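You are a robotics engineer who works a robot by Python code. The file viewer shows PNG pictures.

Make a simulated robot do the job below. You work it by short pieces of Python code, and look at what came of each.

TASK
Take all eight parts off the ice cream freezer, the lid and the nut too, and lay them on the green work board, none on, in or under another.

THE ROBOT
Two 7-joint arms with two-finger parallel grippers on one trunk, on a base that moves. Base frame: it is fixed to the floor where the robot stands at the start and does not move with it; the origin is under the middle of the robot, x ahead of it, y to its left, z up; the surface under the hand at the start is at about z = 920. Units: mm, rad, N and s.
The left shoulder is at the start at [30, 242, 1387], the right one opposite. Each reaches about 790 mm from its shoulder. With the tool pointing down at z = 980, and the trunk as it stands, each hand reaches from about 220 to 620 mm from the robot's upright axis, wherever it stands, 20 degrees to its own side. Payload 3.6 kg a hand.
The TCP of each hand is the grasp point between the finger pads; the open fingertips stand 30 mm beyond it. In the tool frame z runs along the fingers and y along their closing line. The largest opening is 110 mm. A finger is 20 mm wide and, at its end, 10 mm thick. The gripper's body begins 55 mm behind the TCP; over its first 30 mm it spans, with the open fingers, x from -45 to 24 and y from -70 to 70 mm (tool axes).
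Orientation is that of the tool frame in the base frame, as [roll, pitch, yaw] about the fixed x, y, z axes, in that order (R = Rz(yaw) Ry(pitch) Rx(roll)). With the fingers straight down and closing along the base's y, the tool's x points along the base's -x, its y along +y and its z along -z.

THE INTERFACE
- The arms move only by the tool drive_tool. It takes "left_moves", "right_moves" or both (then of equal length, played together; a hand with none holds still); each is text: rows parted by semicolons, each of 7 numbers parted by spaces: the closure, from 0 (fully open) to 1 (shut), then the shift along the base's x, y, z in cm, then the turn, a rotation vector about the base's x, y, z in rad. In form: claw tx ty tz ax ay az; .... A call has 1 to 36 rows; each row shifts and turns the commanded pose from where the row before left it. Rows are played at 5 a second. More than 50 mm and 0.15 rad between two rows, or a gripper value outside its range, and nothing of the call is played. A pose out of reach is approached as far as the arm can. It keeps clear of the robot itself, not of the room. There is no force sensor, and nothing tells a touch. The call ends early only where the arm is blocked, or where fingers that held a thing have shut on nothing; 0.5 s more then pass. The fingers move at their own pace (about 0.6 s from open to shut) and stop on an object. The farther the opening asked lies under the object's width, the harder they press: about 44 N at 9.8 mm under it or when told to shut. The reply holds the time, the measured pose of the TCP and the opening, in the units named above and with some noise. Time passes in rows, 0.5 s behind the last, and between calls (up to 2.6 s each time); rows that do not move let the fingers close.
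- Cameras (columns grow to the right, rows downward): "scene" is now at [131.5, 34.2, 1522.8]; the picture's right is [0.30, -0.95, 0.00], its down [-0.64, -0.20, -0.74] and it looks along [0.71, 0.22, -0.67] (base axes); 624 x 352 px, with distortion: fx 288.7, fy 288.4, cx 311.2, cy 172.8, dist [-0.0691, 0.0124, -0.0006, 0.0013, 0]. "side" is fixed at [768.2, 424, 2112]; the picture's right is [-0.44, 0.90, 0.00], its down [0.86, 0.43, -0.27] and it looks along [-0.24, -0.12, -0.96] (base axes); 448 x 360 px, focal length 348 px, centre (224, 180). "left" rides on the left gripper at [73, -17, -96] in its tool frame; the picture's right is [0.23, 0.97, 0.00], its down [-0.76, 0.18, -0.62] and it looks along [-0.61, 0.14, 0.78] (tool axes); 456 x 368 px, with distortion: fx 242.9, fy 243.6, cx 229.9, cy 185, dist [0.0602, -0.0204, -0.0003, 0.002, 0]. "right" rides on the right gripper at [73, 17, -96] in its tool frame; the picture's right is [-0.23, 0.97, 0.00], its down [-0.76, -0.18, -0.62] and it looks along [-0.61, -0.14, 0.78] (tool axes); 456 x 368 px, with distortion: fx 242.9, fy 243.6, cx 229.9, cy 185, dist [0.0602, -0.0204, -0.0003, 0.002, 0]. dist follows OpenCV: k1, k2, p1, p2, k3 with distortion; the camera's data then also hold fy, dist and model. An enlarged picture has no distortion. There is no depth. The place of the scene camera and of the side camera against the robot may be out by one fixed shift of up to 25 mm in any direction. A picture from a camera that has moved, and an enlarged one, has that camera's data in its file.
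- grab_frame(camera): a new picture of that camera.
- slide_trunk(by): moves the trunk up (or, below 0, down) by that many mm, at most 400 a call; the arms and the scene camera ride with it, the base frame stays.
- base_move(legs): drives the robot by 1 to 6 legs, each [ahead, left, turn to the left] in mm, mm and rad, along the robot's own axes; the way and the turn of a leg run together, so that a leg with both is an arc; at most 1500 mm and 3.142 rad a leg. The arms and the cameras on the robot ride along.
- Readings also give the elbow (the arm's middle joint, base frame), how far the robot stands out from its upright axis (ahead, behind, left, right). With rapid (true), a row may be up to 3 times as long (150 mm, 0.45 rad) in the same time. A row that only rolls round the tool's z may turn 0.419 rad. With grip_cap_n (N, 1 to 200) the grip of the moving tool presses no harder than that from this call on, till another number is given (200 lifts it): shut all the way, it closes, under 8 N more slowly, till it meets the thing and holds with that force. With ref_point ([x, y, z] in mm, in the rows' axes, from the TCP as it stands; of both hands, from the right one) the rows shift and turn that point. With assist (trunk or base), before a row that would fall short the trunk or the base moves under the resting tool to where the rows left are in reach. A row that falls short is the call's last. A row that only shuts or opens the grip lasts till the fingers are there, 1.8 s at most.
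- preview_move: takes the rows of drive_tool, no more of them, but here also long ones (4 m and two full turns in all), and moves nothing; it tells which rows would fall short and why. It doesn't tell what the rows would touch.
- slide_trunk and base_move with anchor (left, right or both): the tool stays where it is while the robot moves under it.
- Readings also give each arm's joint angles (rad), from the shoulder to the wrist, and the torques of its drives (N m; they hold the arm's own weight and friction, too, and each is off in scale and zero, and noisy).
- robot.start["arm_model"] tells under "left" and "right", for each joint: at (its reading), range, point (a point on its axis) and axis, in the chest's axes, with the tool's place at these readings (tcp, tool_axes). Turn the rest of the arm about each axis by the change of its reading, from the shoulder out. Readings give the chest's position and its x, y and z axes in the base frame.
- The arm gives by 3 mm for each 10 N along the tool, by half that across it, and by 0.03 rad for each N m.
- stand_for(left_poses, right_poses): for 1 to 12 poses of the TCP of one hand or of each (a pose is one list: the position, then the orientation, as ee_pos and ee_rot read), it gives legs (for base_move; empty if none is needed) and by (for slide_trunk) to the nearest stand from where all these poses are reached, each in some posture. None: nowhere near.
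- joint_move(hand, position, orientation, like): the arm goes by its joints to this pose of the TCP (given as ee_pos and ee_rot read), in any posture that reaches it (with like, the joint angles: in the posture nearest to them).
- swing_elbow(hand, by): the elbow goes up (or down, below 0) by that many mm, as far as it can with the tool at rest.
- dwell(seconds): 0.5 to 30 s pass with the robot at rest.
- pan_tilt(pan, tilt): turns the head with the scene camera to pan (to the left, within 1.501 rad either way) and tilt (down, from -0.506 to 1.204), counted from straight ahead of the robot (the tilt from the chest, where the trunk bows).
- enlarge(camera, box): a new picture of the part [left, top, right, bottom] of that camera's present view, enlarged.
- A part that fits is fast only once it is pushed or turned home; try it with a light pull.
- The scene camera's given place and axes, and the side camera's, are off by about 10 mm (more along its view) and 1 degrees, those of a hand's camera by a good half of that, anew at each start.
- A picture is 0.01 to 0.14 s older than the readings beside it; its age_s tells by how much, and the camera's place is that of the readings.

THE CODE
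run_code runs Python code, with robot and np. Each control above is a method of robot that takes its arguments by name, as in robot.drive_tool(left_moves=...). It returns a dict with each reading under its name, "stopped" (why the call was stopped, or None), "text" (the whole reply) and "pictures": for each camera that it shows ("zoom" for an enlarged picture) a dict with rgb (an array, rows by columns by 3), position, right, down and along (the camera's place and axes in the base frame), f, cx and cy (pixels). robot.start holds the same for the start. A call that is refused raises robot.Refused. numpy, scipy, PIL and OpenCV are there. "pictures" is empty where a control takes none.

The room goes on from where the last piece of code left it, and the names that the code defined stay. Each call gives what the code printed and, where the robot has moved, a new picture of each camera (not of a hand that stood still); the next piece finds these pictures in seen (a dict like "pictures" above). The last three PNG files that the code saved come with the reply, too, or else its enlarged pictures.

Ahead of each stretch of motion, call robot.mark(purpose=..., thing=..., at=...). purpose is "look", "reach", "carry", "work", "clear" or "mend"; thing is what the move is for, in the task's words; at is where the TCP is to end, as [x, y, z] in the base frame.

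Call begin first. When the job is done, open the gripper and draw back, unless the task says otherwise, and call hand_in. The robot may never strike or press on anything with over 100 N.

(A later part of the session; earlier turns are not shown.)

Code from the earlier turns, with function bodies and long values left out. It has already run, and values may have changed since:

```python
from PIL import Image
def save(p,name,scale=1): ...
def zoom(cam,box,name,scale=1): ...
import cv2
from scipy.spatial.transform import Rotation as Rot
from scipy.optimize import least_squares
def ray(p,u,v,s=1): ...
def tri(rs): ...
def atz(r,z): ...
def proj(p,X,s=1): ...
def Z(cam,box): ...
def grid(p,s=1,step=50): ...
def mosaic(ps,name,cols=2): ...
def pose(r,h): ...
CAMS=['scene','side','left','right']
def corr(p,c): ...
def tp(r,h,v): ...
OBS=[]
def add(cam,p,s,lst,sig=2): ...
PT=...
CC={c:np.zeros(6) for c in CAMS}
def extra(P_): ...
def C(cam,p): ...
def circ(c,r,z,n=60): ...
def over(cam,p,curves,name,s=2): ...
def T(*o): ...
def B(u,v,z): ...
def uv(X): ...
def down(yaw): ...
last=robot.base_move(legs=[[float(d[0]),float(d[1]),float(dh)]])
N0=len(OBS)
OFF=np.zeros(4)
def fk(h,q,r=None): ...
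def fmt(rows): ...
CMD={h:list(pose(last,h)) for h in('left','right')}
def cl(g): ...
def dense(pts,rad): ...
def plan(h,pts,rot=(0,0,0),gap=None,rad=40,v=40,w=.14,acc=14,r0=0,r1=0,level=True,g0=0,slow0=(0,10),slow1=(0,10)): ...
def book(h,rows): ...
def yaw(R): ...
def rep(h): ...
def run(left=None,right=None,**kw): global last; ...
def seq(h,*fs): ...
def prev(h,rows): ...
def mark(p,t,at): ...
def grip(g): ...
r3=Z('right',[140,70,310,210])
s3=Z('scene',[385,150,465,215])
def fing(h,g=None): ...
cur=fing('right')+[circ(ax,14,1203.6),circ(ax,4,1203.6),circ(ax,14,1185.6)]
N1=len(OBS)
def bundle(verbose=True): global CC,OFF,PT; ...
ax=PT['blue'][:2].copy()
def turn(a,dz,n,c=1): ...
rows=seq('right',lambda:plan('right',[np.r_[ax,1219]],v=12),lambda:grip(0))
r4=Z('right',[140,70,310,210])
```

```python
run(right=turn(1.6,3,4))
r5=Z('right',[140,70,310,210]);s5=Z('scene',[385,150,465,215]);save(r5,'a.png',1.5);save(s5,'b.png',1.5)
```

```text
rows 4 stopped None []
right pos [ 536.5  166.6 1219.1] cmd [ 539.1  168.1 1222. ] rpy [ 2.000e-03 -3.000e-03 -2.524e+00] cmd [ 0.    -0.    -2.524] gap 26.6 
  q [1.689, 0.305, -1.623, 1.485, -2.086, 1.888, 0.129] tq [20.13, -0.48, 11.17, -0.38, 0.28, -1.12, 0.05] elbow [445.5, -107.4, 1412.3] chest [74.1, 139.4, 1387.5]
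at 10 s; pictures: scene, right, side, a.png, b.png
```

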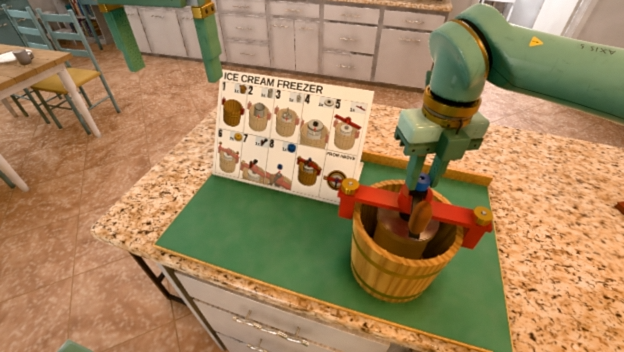

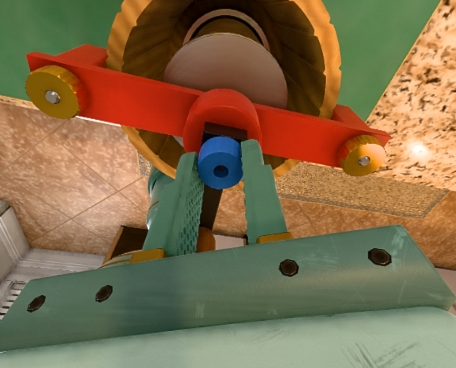

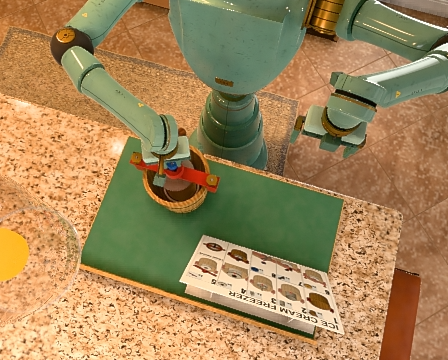

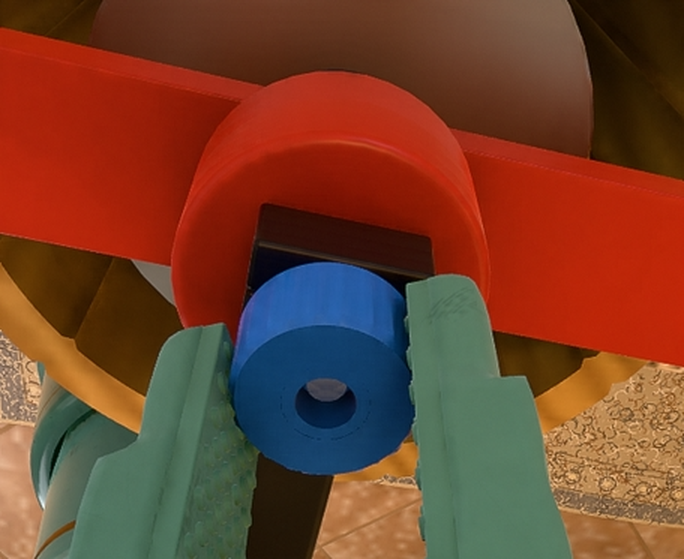

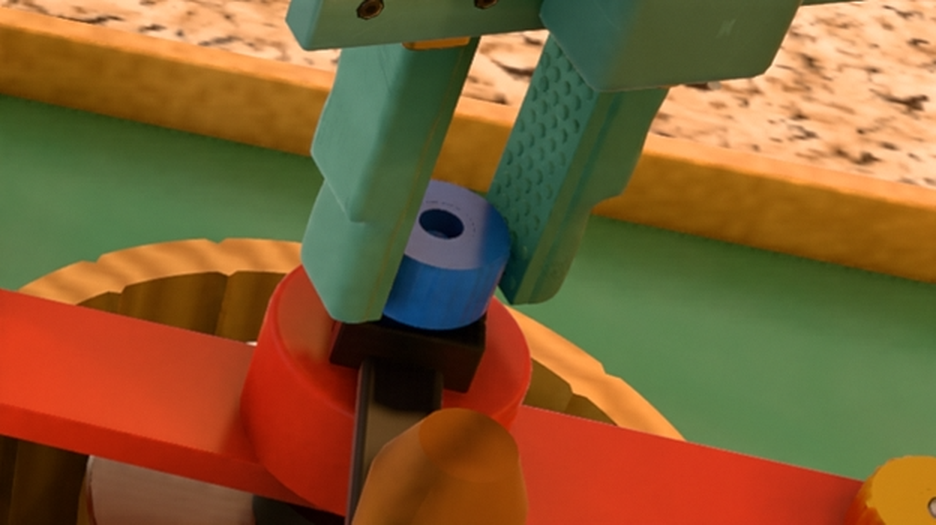

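```python
def screw(h,c,e,a,z,n,cz=1):
    """turn by a about vertical axis through c, TCP at offset e (in yaw frame) from it, ending at height z"""
    p=CMD[h][0].copy();y0=yaw(CMD[h][1])[2];z0=p[2];rows=[]
    for k in range(1,n+1):
        q=np.r_[c[:2],z0+(z-z0)*k/n]+Rot.from_euler('z',y0+a*k/n).apply([e[0],e[1],0])
        rows.append([cz,*(q-p),0,0,a/n]);p=q
    return rows
ax=np.array([538.8,168.1])
rows=screw('right',ax,(2,0),3.2,1223.5,8)
if prev('right',rows): run(right=rows)
r6=Z('right',[140,70,310,210]);s6=Z('scene',[385,150,465,215]);save(r6,'a.png',1.5);save(s6,'b.png',1.5)
```

```text
8 every row is in reach
Traceback (most recent call last):
  File "code18", line 11, in <module>
    if prev('right',rows): run(right=rows)
                           ~~~^^^^^^^^^^^^
  File "code13", line 42, in run
    last=robot.drive_tool(**a,**kw)
Refused: row 1 steps farther than a row can; nothing moved
at 10 s; pictures: scene, side
```

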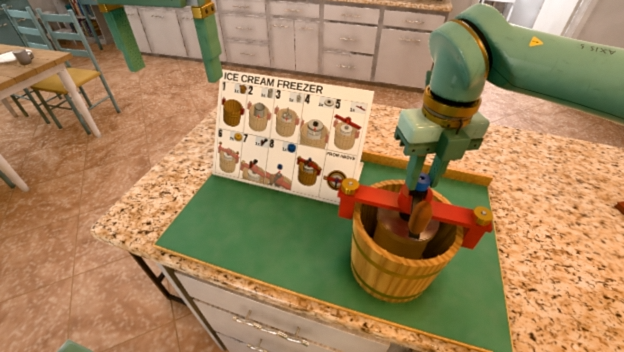

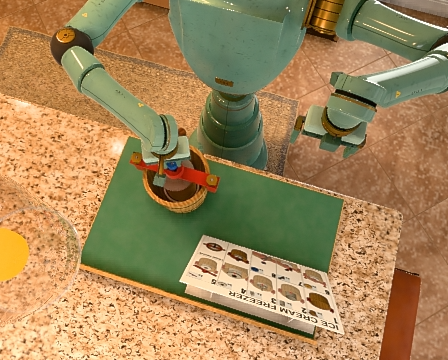

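```python
run(right=rows,rapid=True)
r6=Z('right',[140,70,310,210]);s6=Z('scene',[385,150,465,215]);save(r6,'a.png',1.5);save(s6,'b.png',1.5)
```

```text
rows 8 stopped None []
right pos [ 539.2  168.8 1220.5] cmd [ 540.4  169.4 1223.5] rpy [-0.004 -0.002  0.677] cmd [ 0.    -0.     0.676] gap 26.6 
  q [1.864, 0.272, -1.873, 1.48, -1.787, 1.644, -2.995] tq [20.37, -0.51, 11.28, -1.23, 0.95, -0.06, 0.04] elbow [438.1, -96.6, 1454.5] chest [74.2, 138.2, 1388.5]
at 12 s; pictures: scene, right, side, a.png, b.png
```

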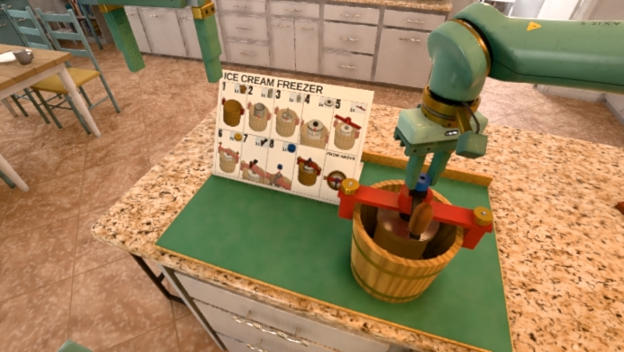

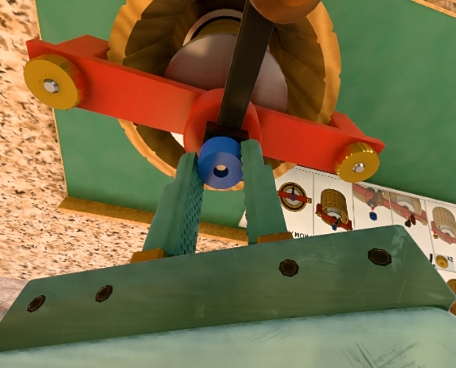

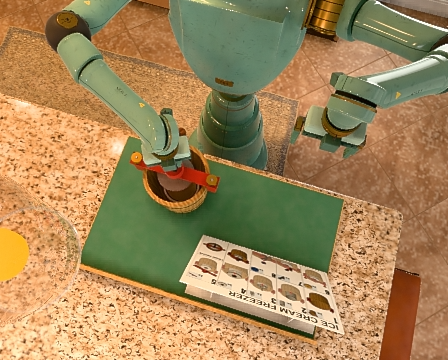

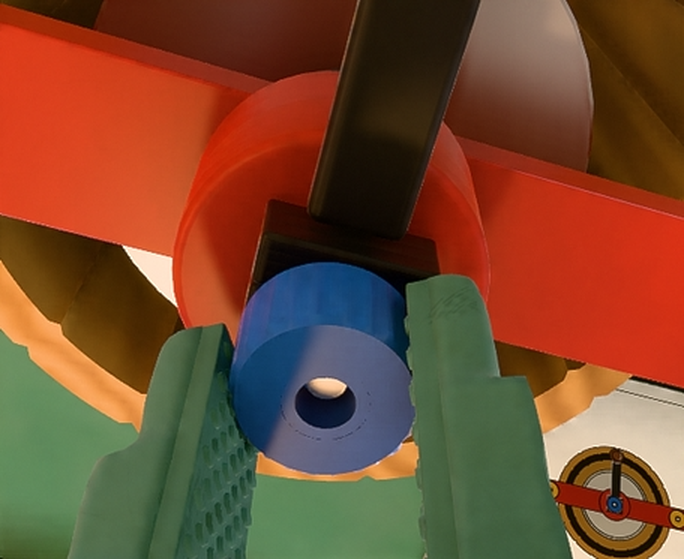

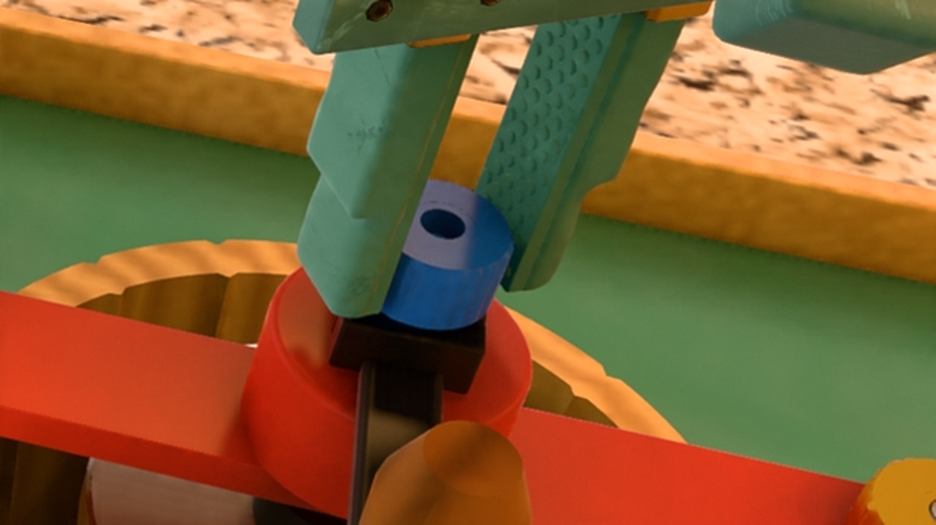

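```python
run(right=[[1,0,0,2,0,0,0]]*2)
r7=Z('right',[140,70,310,210]);s7=Z('scene',[385,150,465,215]);save(r7,'a.png',1.5);save(s7,'b.png',1.5)
```

```text
rows 2 stopped None []
right pos [ 539.2  168.8 1220.5] cmd [ 540.4  169.4 1227.5] rpy [-0.004  0.     0.677] cmd [ 0.    -0.     0.676] gap 26.6 
  q [1.864, 0.271, -1.873, 1.478, -1.787, 1.646, -2.997] tq [23.82, 0.68, 13.74, -1.59, 0.67, -0.41, 0.05] elbow [438.1, -96.6, 1454.5] chest [74.3, 138.0, 1388.4]
at 12 s; pictures: scene, side, a.png, b.png
```

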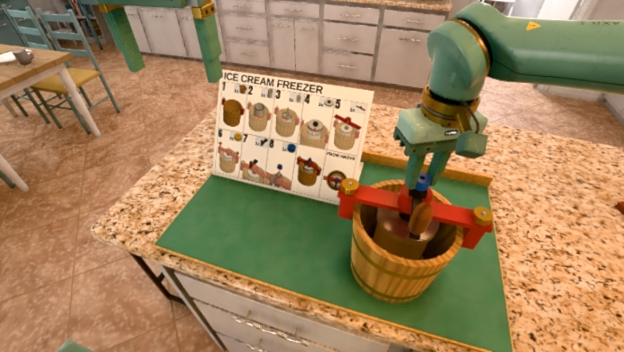

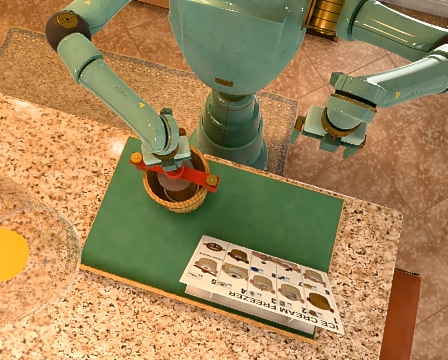

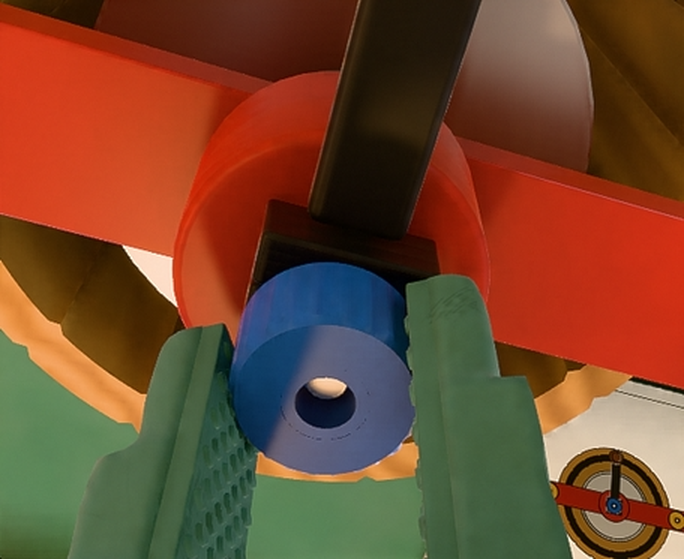

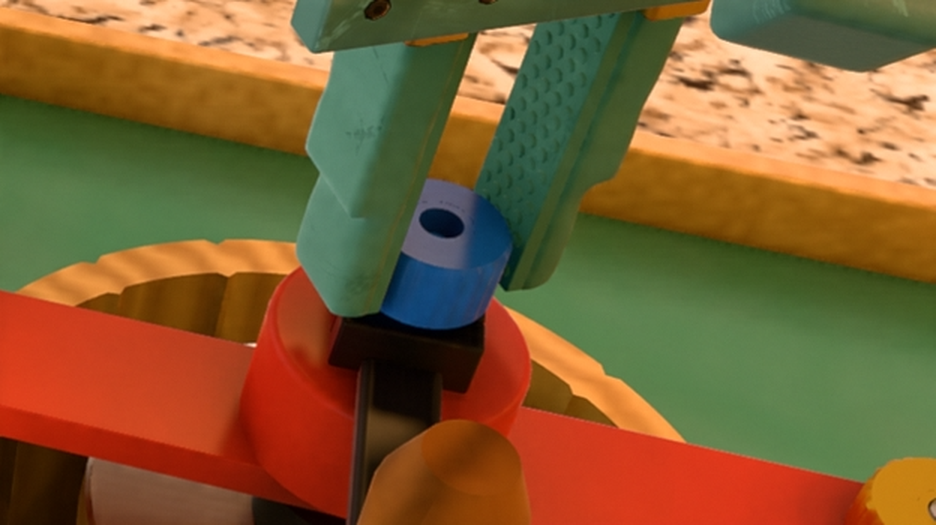

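```python
def G(p,k=None): a=np.asarray(p['rgb']).astype(np.float32); return a.mean(2) if k is None else a[...,k]
def shift(a,b,box,k=None,m=12):
    x0,y0,x1,y1=box;t=G(a,k)[y0:y1,x0:x1];I=G(b,k)[y0-m:y1+m,x0-m:x1+m]
    t=cv2.resize(t,None,fx=8,fy=8,interpolation=cv2.INTER_CUBIC);I=cv2.resize(I,None,fx=8,fy=8,interpolation=cv2.INTER_CUBIC)
    r=cv2.matchTemplate(I,t,cv2.TM_CCOEFF_NORMED);_,v,_,l=cv2.minMaxLoc(r);return np.array(l)/8-m,round(v,2)
for n,b in(('s5',s5),('s6',s6),('s7',s7)):
    print(n,'rim',shift(s3,b,(50,150,190,205)),'housing',shift(s3,b,(335,215,380,290)),'nut low',shift(s3,b,(280,195,325,230),2),'hole',shift(s3,b,(300,140,322,168),2))
for n,b in(('r5',r5),('r6',r6),('r7',r7)):
    print(n,'nut',shift(r4,b,(165,170,265,245),2))
ims=[grid(p).crop((185,235,250,300)).resize((390,390),Image.BICUBIC) for p in(r4,r5,r7)]+[grid(p).crop((215,115,355,275)).resize((390,445),Image.BICUBIC) for p in(s3,s5,s7)]
M=Image.new('RGB',(1170,835))
for k,i in enumerate(ims): M.paste(i,((k%3)*390,(k//3)*390))
M.save('a.png')
```

```text
s5 rim (array([-2.375, -1.875]), 1.0) housing (array([-2.5  , -2.375]), 0.99) nut low (array([-2.125, -3.5  ]), 0.99) hole (array([-2.625, -3.75 ]), 0.98)
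s6 rim (array([-2.125, -0.875]), 1.0) housing (array([-2., -1.]), 0.99) nut low (array([-1.75, -3.25]), 0.99) hole (array([-1.75 , -3.625]), 0.95)
s7 rim (array([-2.75 , -1.125]), 1.0) housing (array([-2.625, -1.5  ]), 0.99) nut low (array([-2.625, -3.75 ]), 0.99) hole (array([-2.375, -4.25 ]), 0.95)
r5 nut (array([ 0.625, -0.25 ]), 0.95)
r6 nut (array([0.25 , 0.125]), 0.94)
r7 nut (array([0.25 , 0.125]), 0.94)
at 12 s; pictures: a.png
```

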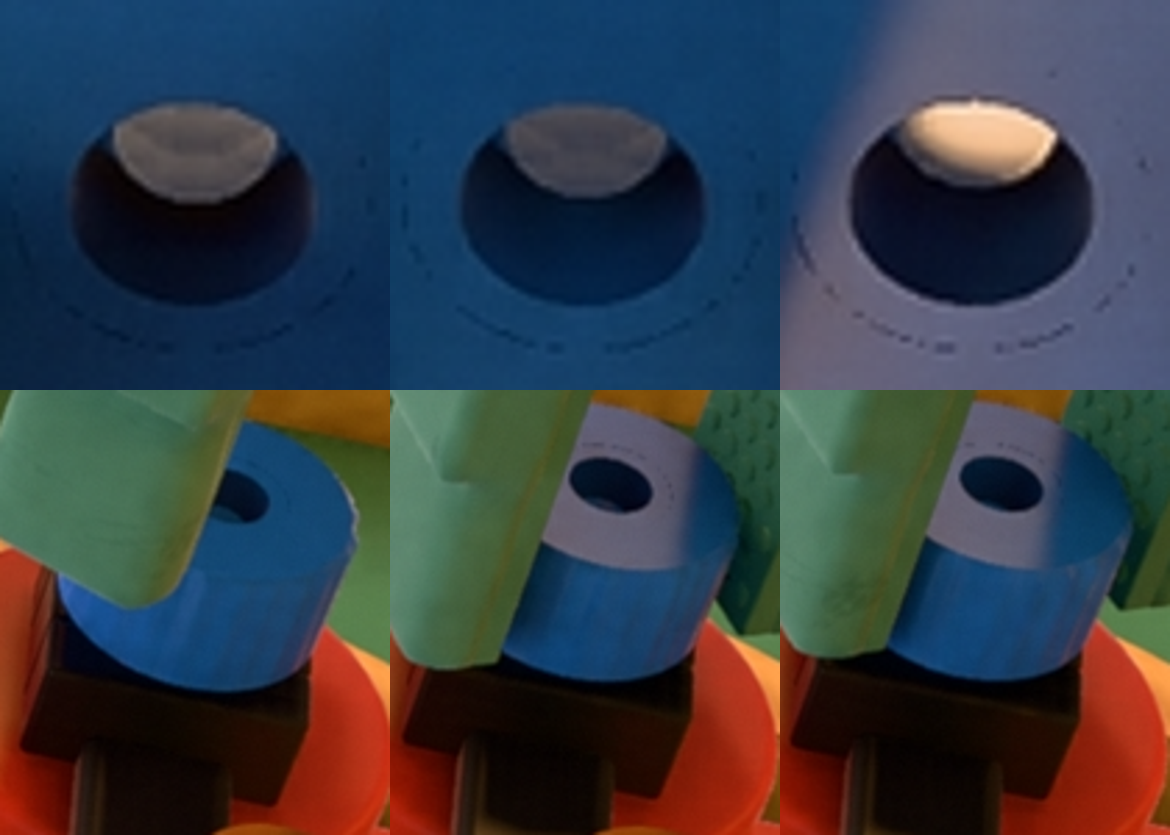

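```python
rows=seq('right',lambda:[[1,0,0,-5,0,0,0]],lambda:grip(44),lambda:screw('right',ax,(0,0),-6.2,1220,15,cl(44)))
if prev('right',rows): run(right=rows,rapid=True)
r8=Z('right',[140,70,310,210]);over('right',r8,fing('right')+[circ(ax,14,1204.6),circ(ax,4,1204.6)],'a.png',1.5)
```

```text
17 every row is in reach
rows 17 stopped None []
right pos [ 537.9  169.3 1219.8] cmd [ 538.8  168.1 1220. ] rpy [-0.001  0.001  0.754] cmd [ 0.   -0.    0.76] gap 44.0 
  q [1.424, 0.269, -1.246, 1.485, -2.618, 2.313, 2.878] tq [17.49, 1.57, 8.36, 1.37, 0.1, 0.06, 0.05] elbow [444.0, -96.6, 1341.6] chest [73.3, 139.9, 1385.8]
at 16 s; pictures: scene, right, side, a.png
```

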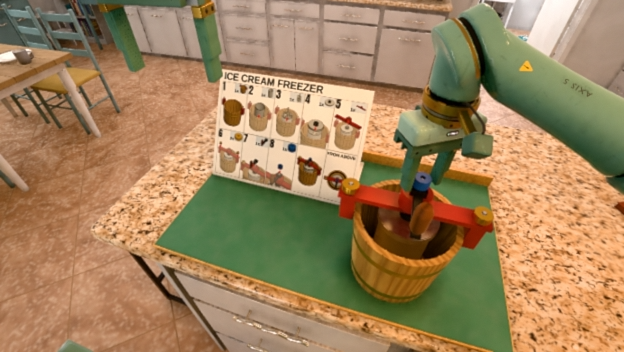

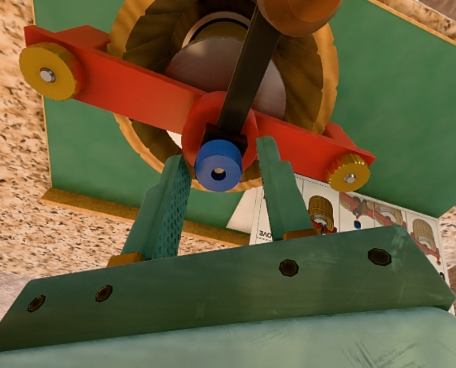

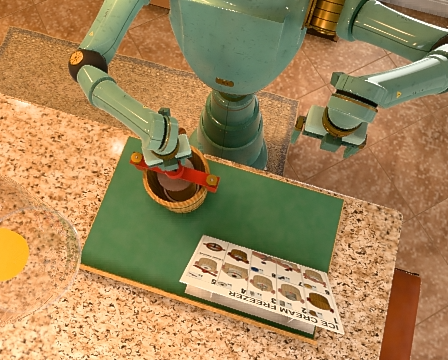

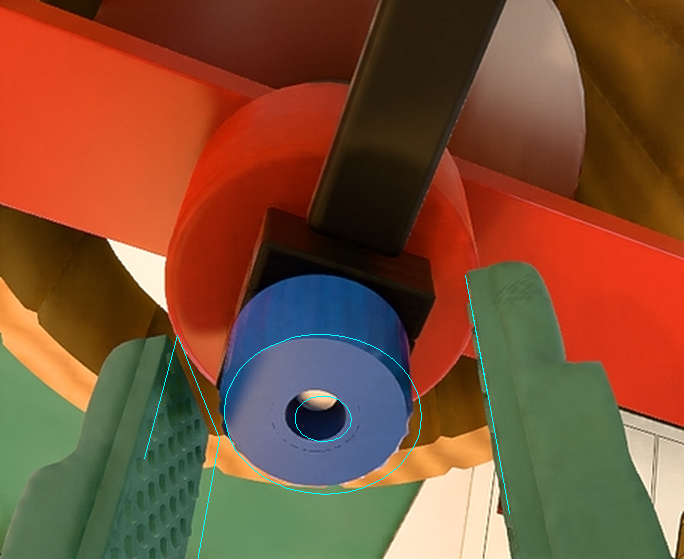

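```python
axc=np.array([539.5,167.4])
rows=seq('right',lambda:[[1,*(axc-CMD['right'][0][:2]),0,0,0,0]],lambda:grip(0),lambda:turn(1.2,3,3),lambda:turn(2.0,1.5,5))
run(right=rows)
r9=Z('right',[140,70,310,210]);save(r9,'a.png',1.5)
if CMD['right'][0][2]-last['right_ee_pos'][2]>1.8:
    run(right=turn(3.0,.6,8))
r10=Z('right',[140,70,310,210]);save(r10,'b.png',1.5)
```

```text
rows 10 stopped None []
right pos [ 538.6  167.7 1219.7] cmd [ 539.5  167.4 1224.5] rpy [-2.000e-03 -2.000e-03 -2.324e+00] cmd [ 0.    -0.    -2.323] gap 26.6 
  q [1.723, 0.304, -1.665, 1.484, -2.032, 1.848, -0.054] tq [22.23, -0.2, 12.8, -0.51, 0.47, -0.98, 0.03] elbow [447.4, -105.9, 1421.4] chest [74.1, 137.6, 1385.0]
rows 8 stopped None []
right pos [ 539.5  170.  1219.6] cmd [ 539.5  167.4 1225.1] rpy [-0.002 -0.     0.68 ] cmd [ 0.    -0.     0.677] gap 26.6 
  q [1.866, 0.276, -1.874, 1.485, -1.785, 1.641, -2.991] tq [22.72, 2.87, 13.14, -1.85, 0.28, -0.14, 0.12] elbow [440.2, -100.5, 1459.0] chest [73.4, 140.2, 1387.1]
at 21 s; pictures: scene, right, side, a.png, b.png
```

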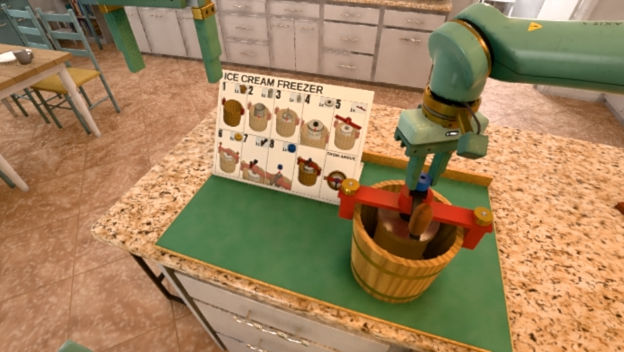

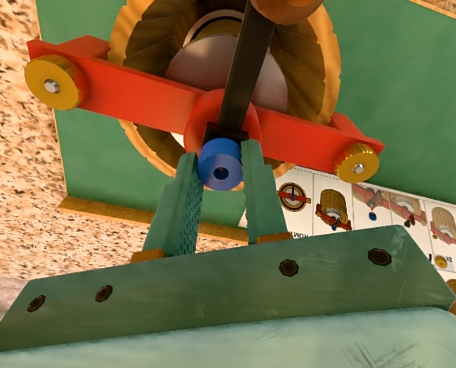

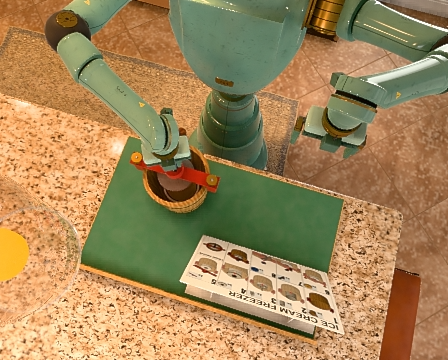

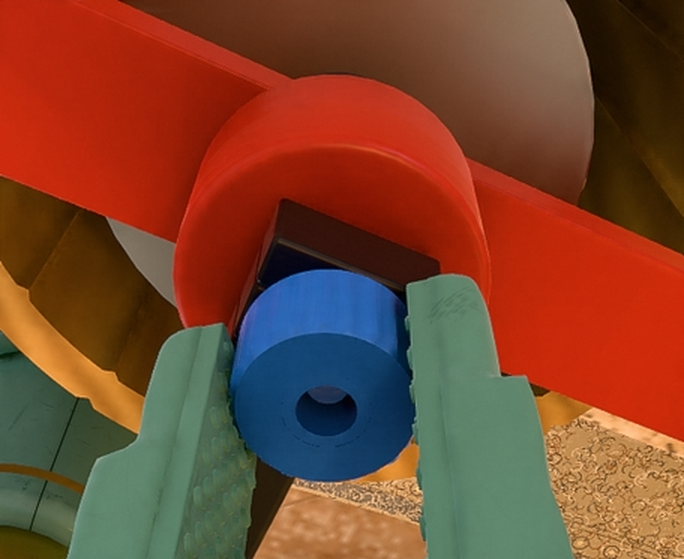

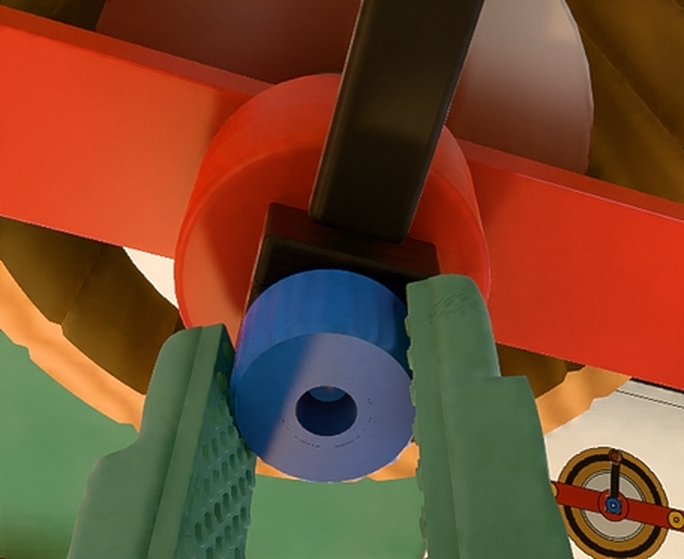

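```python
def held(h): return CMD[h][0][2]-last[h+'_ee_pos'][2]
def rewind(h,z,a=6.2,g=44):
    n=int(np.ceil(a/.415))
    return seq(h,lambda:[[1,0,0,z-CMD[h][0][2],0,0,0]],lambda:grip(g),lambda:turn(-a,0,n,cl(g)),lambda:grip(0))
run(right=rewind('right',1220.5)+turn(3.2,4.5,8))
if held('right')>2: run(right=turn(3.0,.5,8))
print(held('right'))
r10=Z('right',[140,70,310,210]);save(r10,'a.png',1.5);s8=Z('scene',[385,150,465,215]);save(s8,'b.png',1.5)
```

```text
rows 26 stopped None []
right pos [ 538.5  167.1 1221.4] cmd [ 539.5  167.4 1225. ] rpy [-1.000e-03 -3.000e-03 -2.321e+00] cmd [ 0.    -0.    -2.323] gap 26.5 
  q [1.726, 0.3, -1.672, 1.482, -2.026, 1.843, -0.056] tq [21.77, -0.03, 12.28, -0.31, 0.31, -0.77, 0.06] elbow [442.1, -103.9, 1423.9] chest [74.3, 138.6, 1387.0]
rows 8 stopped None []
right pos [ 540.4  169.3 1221.7] cmd [ 539.5  167.4 1225.5] rpy [-0.002 -0.001  0.68 ] cmd [ 0.    -0.     0.677] gap 26.5 
  q [1.868, 0.276, -1.878, 1.485, -1.78, 1.637, -2.993] tq [23.23, 1.72, 12.88, -2.05, 0.26, -0.07, 0.1] elbow [439.0, -100.6, 1462.9] chest [73.1, 139.3, 1389.0]
3.7999999999999545
at 30 s; pictures: scene, side, a.png, b.png
```

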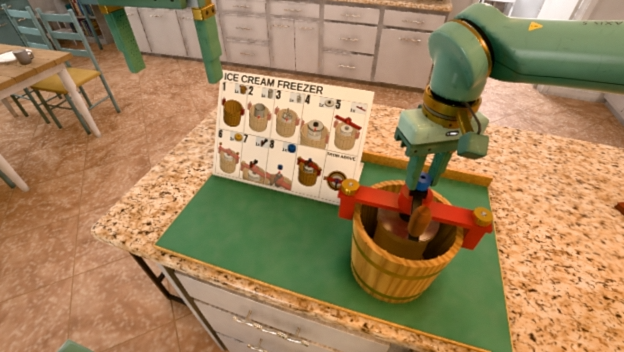

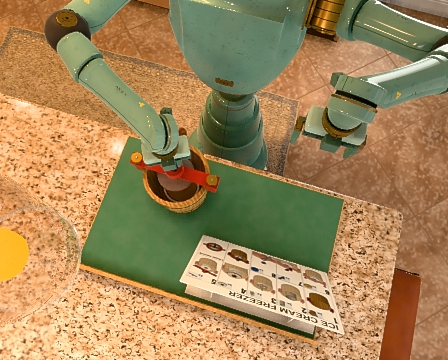

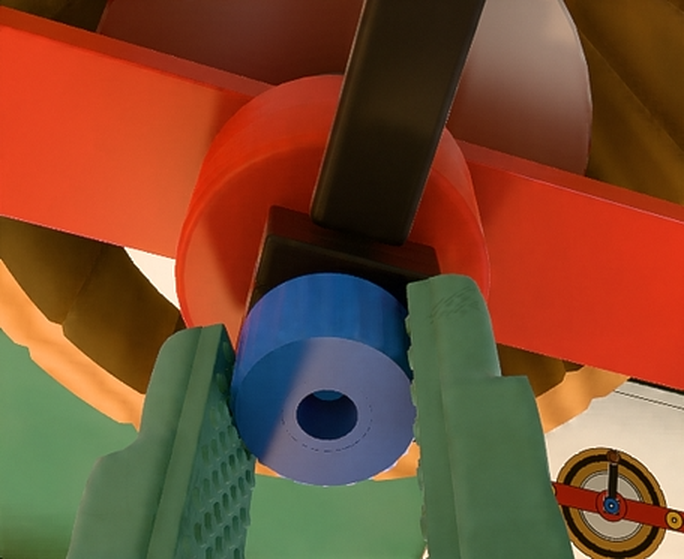

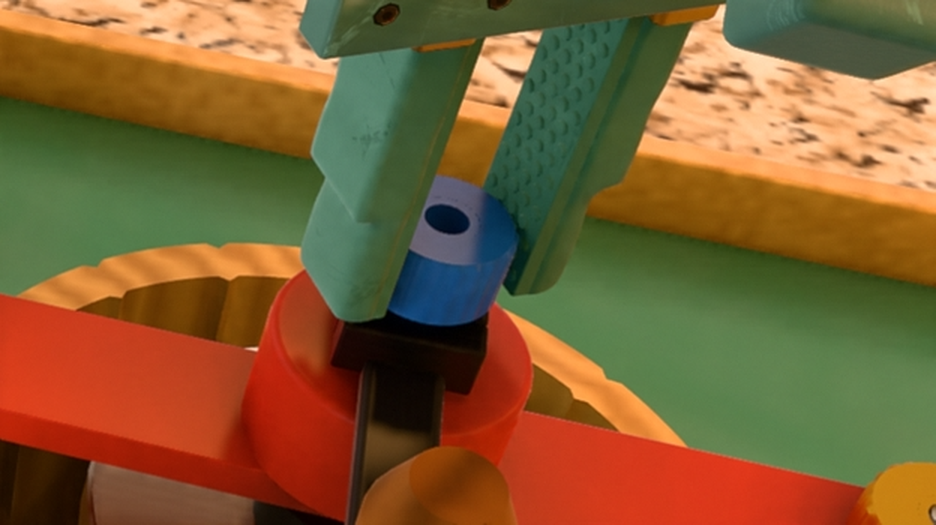

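```python
zb_=1221.7
for k in range(2):
    run(right=rewind('right',zb_)+turn(6.2,5,15))
    print('held',held('right'))
    if held('right')<2 or last['stopped']: break
    zb_+=1.2
r10=Z('right',[140,70,310,210]);save(r10,'a.png',1.5);s8=Z('scene',[375,150,475,235]);save(s8,'b.png',1.5)
```

```text
rows 33 stopped None []
right pos [ 538.8  168.  1222.6] cmd [ 539.5  167.4 1226.7] rpy [0.001 0.001 0.684] cmd [ 0.    -0.     0.677] gap 26.6 
  q [1.871, 0.274, -1.878, 1.484, -1.777, 1.642, -3.002] tq [22.16, 1.55, 12.13, -2.23, 0.16, -0.6, 0.02] elbow [436.5, -101.7, 1462.4] chest [72.6, 138.8, 1389.2]
held 4.0999999999989996
rows 33 stopped None []
right pos [ 539.3  169.4 1226.8] cmd [ 539.5  167.4 1227.9] rpy [-0.005  0.004  0.68 ] cmd [ 0.    -0.     0.677] gap 26.5 
  q [1.887, 0.265, -1.885, 1.473, -1.763, 1.649, -3.005] tq [18.1, 0.76, 8.79, -1.49, 0.29, -0.11, 0.12] elbow [437.7, -96.9, 1463.4] chest [72.3, 139.6, 1386.8]
held 1.0999999999989996
at 45 s; pictures: scene, right, side, a.png, b.png
```

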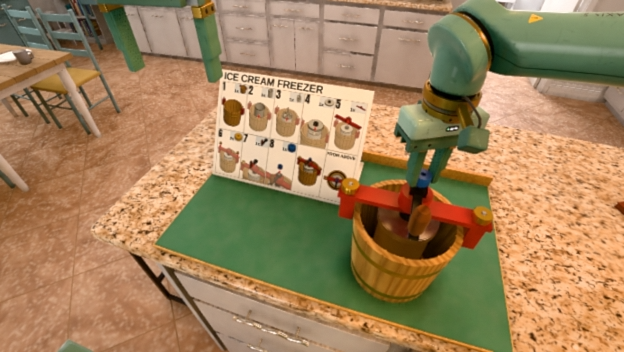

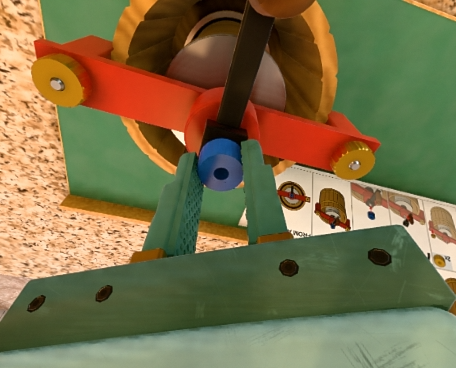

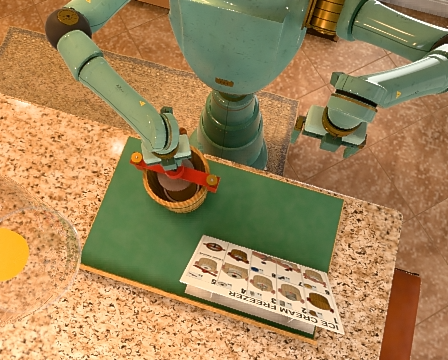

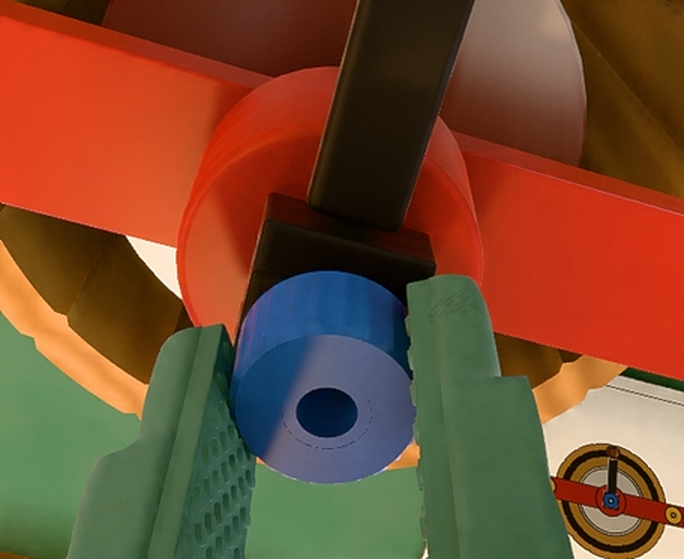

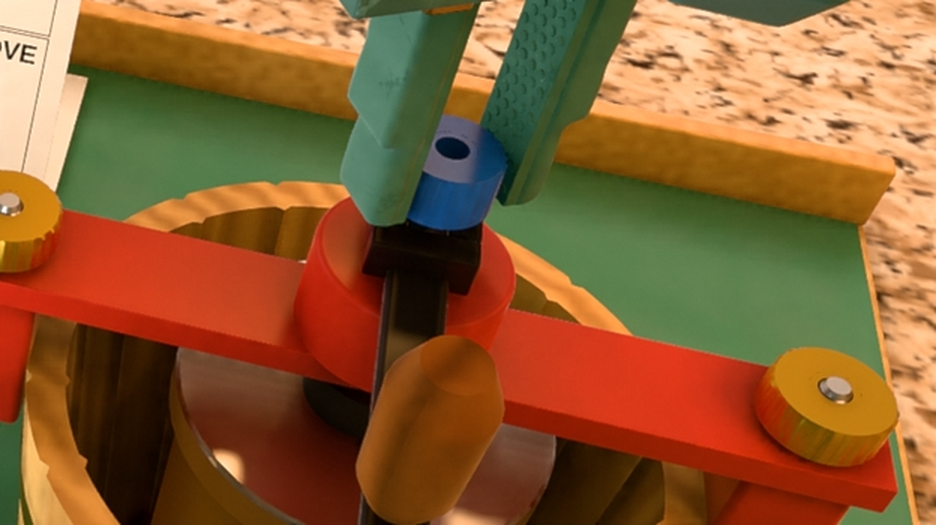

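```python
O=PT['nearR'][:2].copy();U=(PT['nearL']-PT['nearR'])[:2];U/=np.linalg.norm(U);V=np.array([U[1],-U[0]]);TH=np.arctan2(V[1],V[0])
print(TH,uv(PT['blue']),uv(PT['nutR']),uv(PT['cardR']))
y0=yaw(CMD['right'][1])[2]
rows=plan('right',[np.r_[axc,1275],B(45,118,1250),B(45,118,978)],rot=(0,0,TH-1.5*np.pi-y0),rad=[28,50],w=.33,r0=20,r1=150,slow0=(14,7),slow1=(20,12))
mark('carry','nut (blue)',B(45,118,963))
if prev('right',rows): run(right=rows,rapid=True)
ra=Z('right',[0,0,456,368]);sa=Z('scene',[440,230,600,352])
bd=lambda z:[[B(300,0,z),B(0,0,z),B(0,300,z)]]
def seg(a,b,n=20): return np.linspace(a,b,n)
bd=lambda z:[seg(B(200,0,z),B(0,0,z)),seg(B(0,0,z),B(0,250,z))]
over('right',ra,bd(931),'a.png',2);over('scene',sa,bd(931)+fing('right'),'b.png',2)
```

```text
0.16366392495581736 [ 243.6  123.7 1203.9] [ 131.2  123.8 1157.6] [361.9 256.4 935.4]
25 every row is in reach
rows 25 stopped None []
right pos [564.9 -26.9 977.6] cmd [565.8 -28.8 978. ] rpy [-0.002  0.002  1.739] cmd [ 0.    -0.     1.735] gap 26.5 
  q [1.332, 0.686, -1.892, 1.454, -2.091, 1.253, 2.08] tq [16.46, 2.96, 7.45, 0.57, 0.0, 0.04, 0.1] elbow [411.1, -224.9, 1310.7] chest [73.2, 139.5, 1387.7]
at 51 s; pictures: scene, right, side, a.png, b.png
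```

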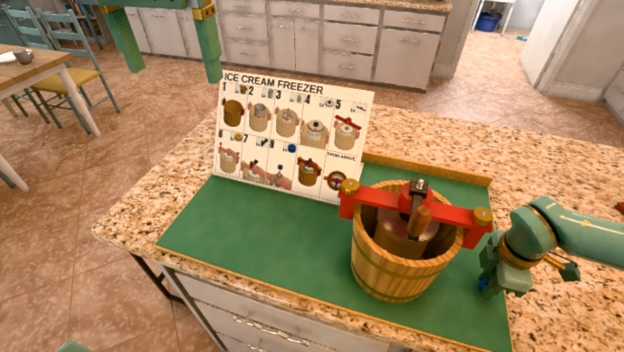

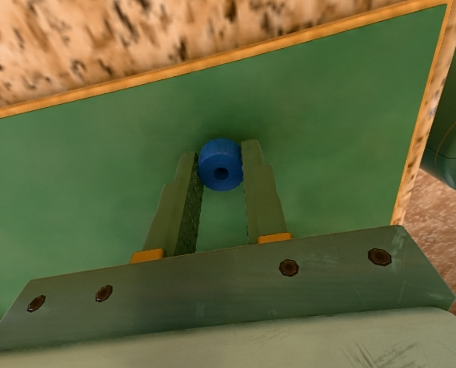

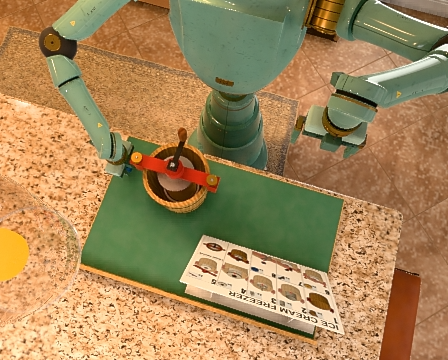

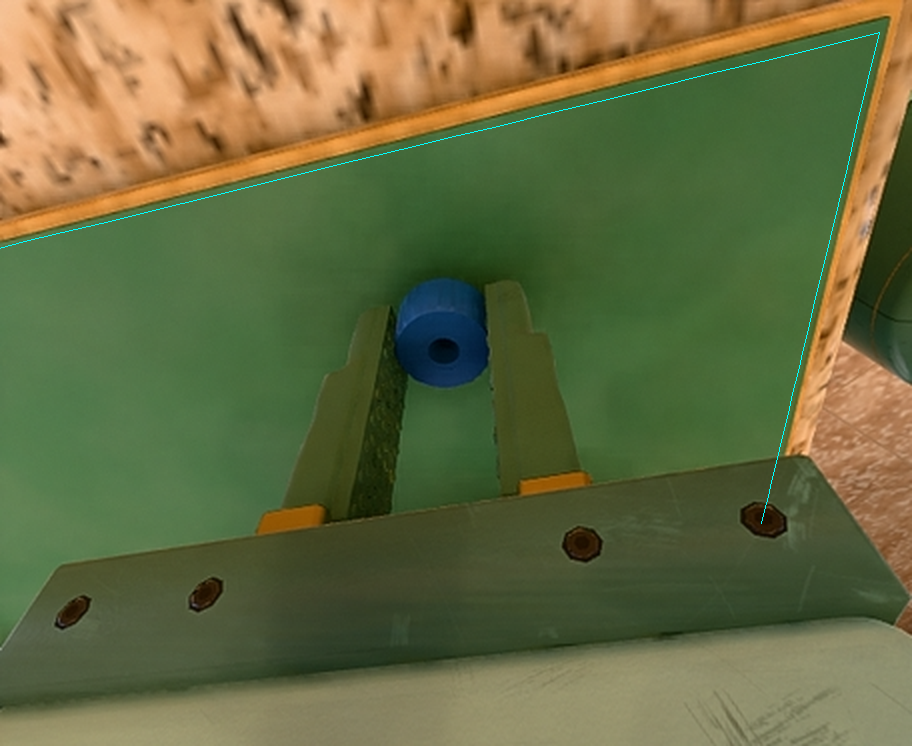

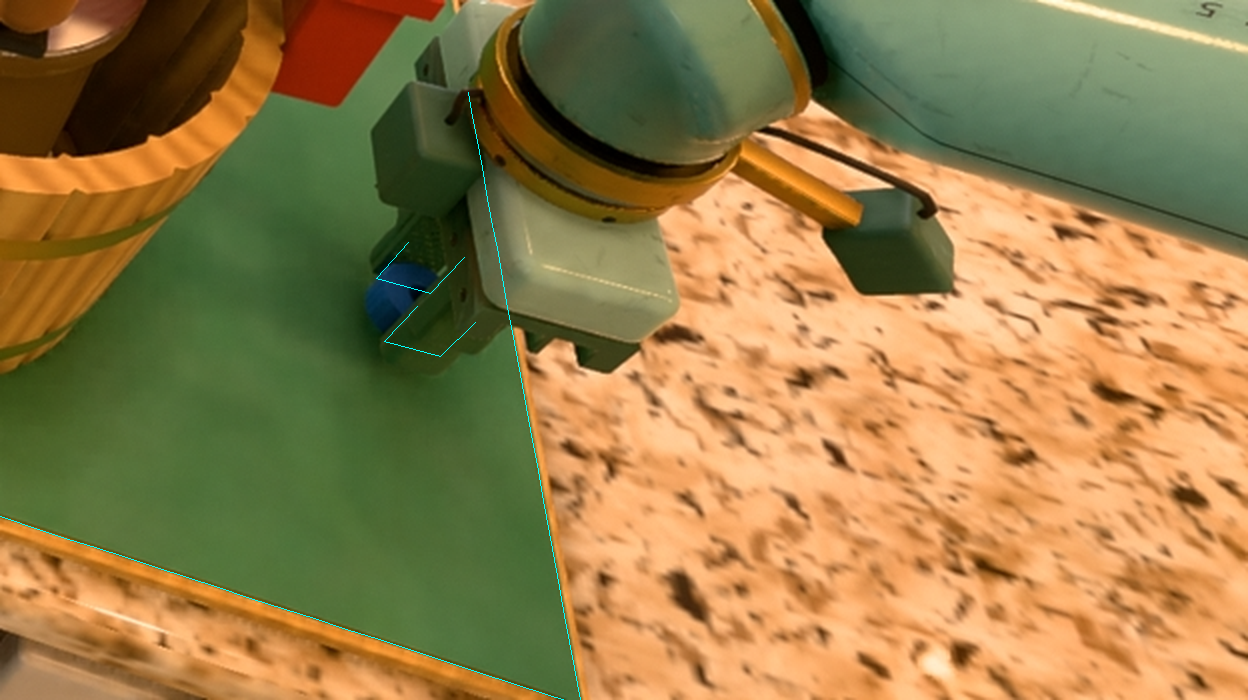

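```python
add('right',ra,2,[('nearR',889,16)],3);add('scene',sa,2,[('nearR',582,706)],4)
bundle()
sb=Z('scene',[375,160,465,245]);sd1=Z('side',[145,120,205,185])
save(sb,'a.png',2);save(sd1,'b.png',2)
```

```text
off [ 0.7473  0.2415 -0.3784  0.0015]
scene [  5.6  18.2 -17.9] [-0.0169  0.0082  0.0024]
side [  5.2 -24.1  20.6] [-0.0054  0.0083 -0.0045]
left [-0.8  1.5  2.4] [ 0.0048 -0.0052 -0.0065]
right [ 3.9 -3.2 -7.8] [0.0034 0.0033 0.0001]
nutL [ 520.7  279.1 1157. ] [0.6 0.5 0.8]
nutR [ 557.3   56.5 1157.3] [0.6 0.5 0.8]
blue [ 539.   167.7 1203.7] [0.4 0.4 0.7]
handle [ 454.3  153.8 1233.2] [0.4 0.3 0.6]
nearR [456.  -94.6 931.1] [0.8 0.7 1.1]
nearL [328.5 683.2 931.1] [1.4 1.7 1.2]
farR [911.  -19.2 931.1] [2.7 1.5 1.2]
match [ 893.7 -453.9  925.9] [18.3 11.8 14.9]
cardR [650.6 305.4 934.3] [2.  1.6 4.8]
rms 0.9856227007162435
   scene nutR [2.8 0.3]
   scene handle [2.8 0.1]
   scene nearR [1.8 0. ]
   left nearL [2.5 0.6]
   right [ 399.79239521  -96.36602327 1357.90764948] [ 1.9 -1.7]
   right [ 419.79220985  -96.39787608 1357.82764969] [2.7 0.3]
   scene [ 399.96784777   13.63381748 1357.97284085] [ 2.3 -0.3]
   scene nutL [-2.8  0.4]
   left nutL [-3.  -0.3]
at 51 s; pictures: a.png, b.png
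```

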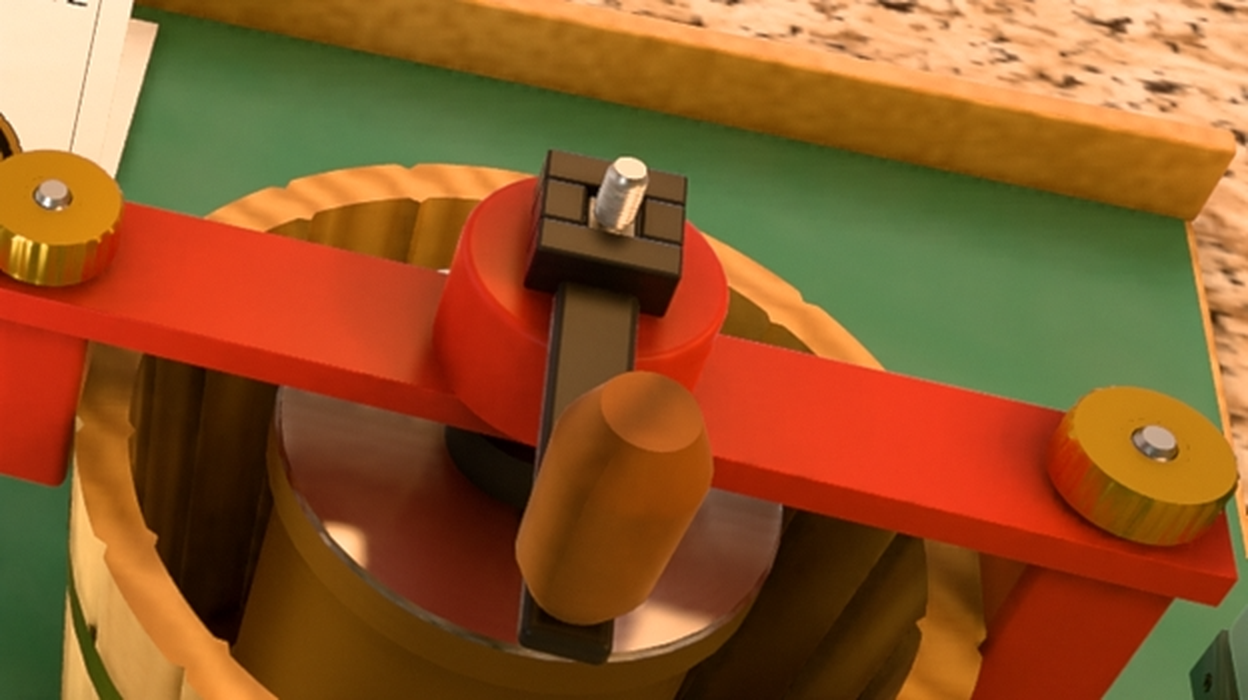

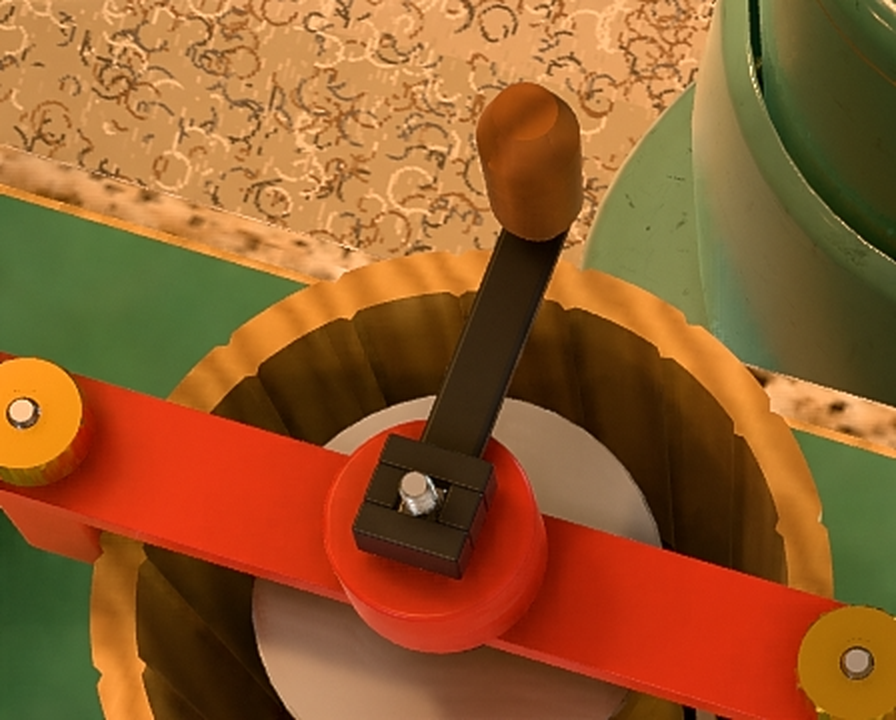

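```python
O=PT['nearR'][:2].copy();ZB=931
hd=T(('scene',sb,652,411,2),('side',sd1,528,113,2));st=T(('scene',sb,631,168,2),('side',sd1,414,485,2));print(hd,st)
for n,a,b in(('farL',(548,150),(464,560)),('farR',(688,178),(354,527)),('nearL',(536,244),(495,466)),('nearR',(681,276),(387,433))): print(n,uv(T(('scene',sb,*a,2),('side',sd1,*b,2))[0]))
dv=st[0]-hd[0];cy=np.arctan2(dv[1],dv[0]);print('crank yaw',cy)
p=CMD['right'][0].copy()
run(right=plan('right',[np.r_[p[:2],962.5]],v=7))
if abs(held('right'))<4:
    mark('clear','nut (blue)',[*p[:2],1010])
    run(right=grip(52))
    mark('reach','crank',[*ax,1205])
    y0=yaw(CMD['right'][1])[2]
    rows=plan('right',[np.r_[p[:2],1262],np.r_[axc,1280],np.r_[axc,1232]],rot=(0,0,cy+np.pi-y0),rad=[50,35],r0=150,r1=20,v=45,slow0=(15,12))
    if prev('right',rows): run(right=rows)
    rc=Z('right',[140,70,310,210]);sc_=Z('scene',[375,160,465,245])
    over('right',rc,fing('right')+[circ(ax,3,1199)],'a.png',2);over('scene',sc_,fing('right'),'b.png',1.5)
```

```text
(array([ 449.9,  154.4, 1228.1]), [0.3, 0.3]) (array([ 539.1,  167.7, 1199. ]), [0.1, 0.1])
farL [ 260.2  136.6 1188.6]
farR [ 232.1  136.6 1189. ]
nearL [ 259.8  110.7 1186.5]
nearR [ 231.7  110.6 1186.6]
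crank yaw 0.14801270675771097
rows 3 stopped None []
right pos [564.3 -29.1 964. ] cmd [565.8 -28.8 962.5] rpy [0.    0.002 1.737] cmd [ 0.    -0.     1.735] gap 26.5 
  q [1.302, 0.67, -1.888, 1.419, -2.091, 1.23, 2.075] tq [14.27, 3.0, 6.94, 0.58, -0.01, -0.26, 0.13] elbow [409.2, -221.0, 1301.1] chest [71.9, 139.2, 1387.9]
rows 1 stopped None []
right pos [565.7 -28.1 962.7] cmd [565.8 -28.8 962.5] rpy [0.    0.002 1.739] cmd [ 0.    -0.     1.735] gap 51.8 
  q [1.3, 0.668, -1.888, 1.414, -2.091, 1.229, 2.075] tq [15.69, 2.95, 7.36, 0.59, -0.03, -0.04, 0.12] elbow [408.5, -225.0, 1301.2] chest [72.5, 140.0, 1388.1]
19 every row is in reach
rows 19 stopped None []
right pos [ 538.4  168.9 1230.7] cmd [ 539.5  167.4 1232. ] rpy [-0.003 -0.003 -2.991] cmd [ 0.    -0.    -2.994] gap 51.8 
  q [1.878, 0.281, -1.852, 1.478, -1.785, 1.677, 0.653] tq [17.31, 2.59, 8.21, -1.32, -0.02, -0.13, 0.11] elbow [436.5, -100.5, 1461.4] chest [74.0, 139.9, 1386.3]
at 56 s; pictures: scene, right, side, a.png, b.png
```

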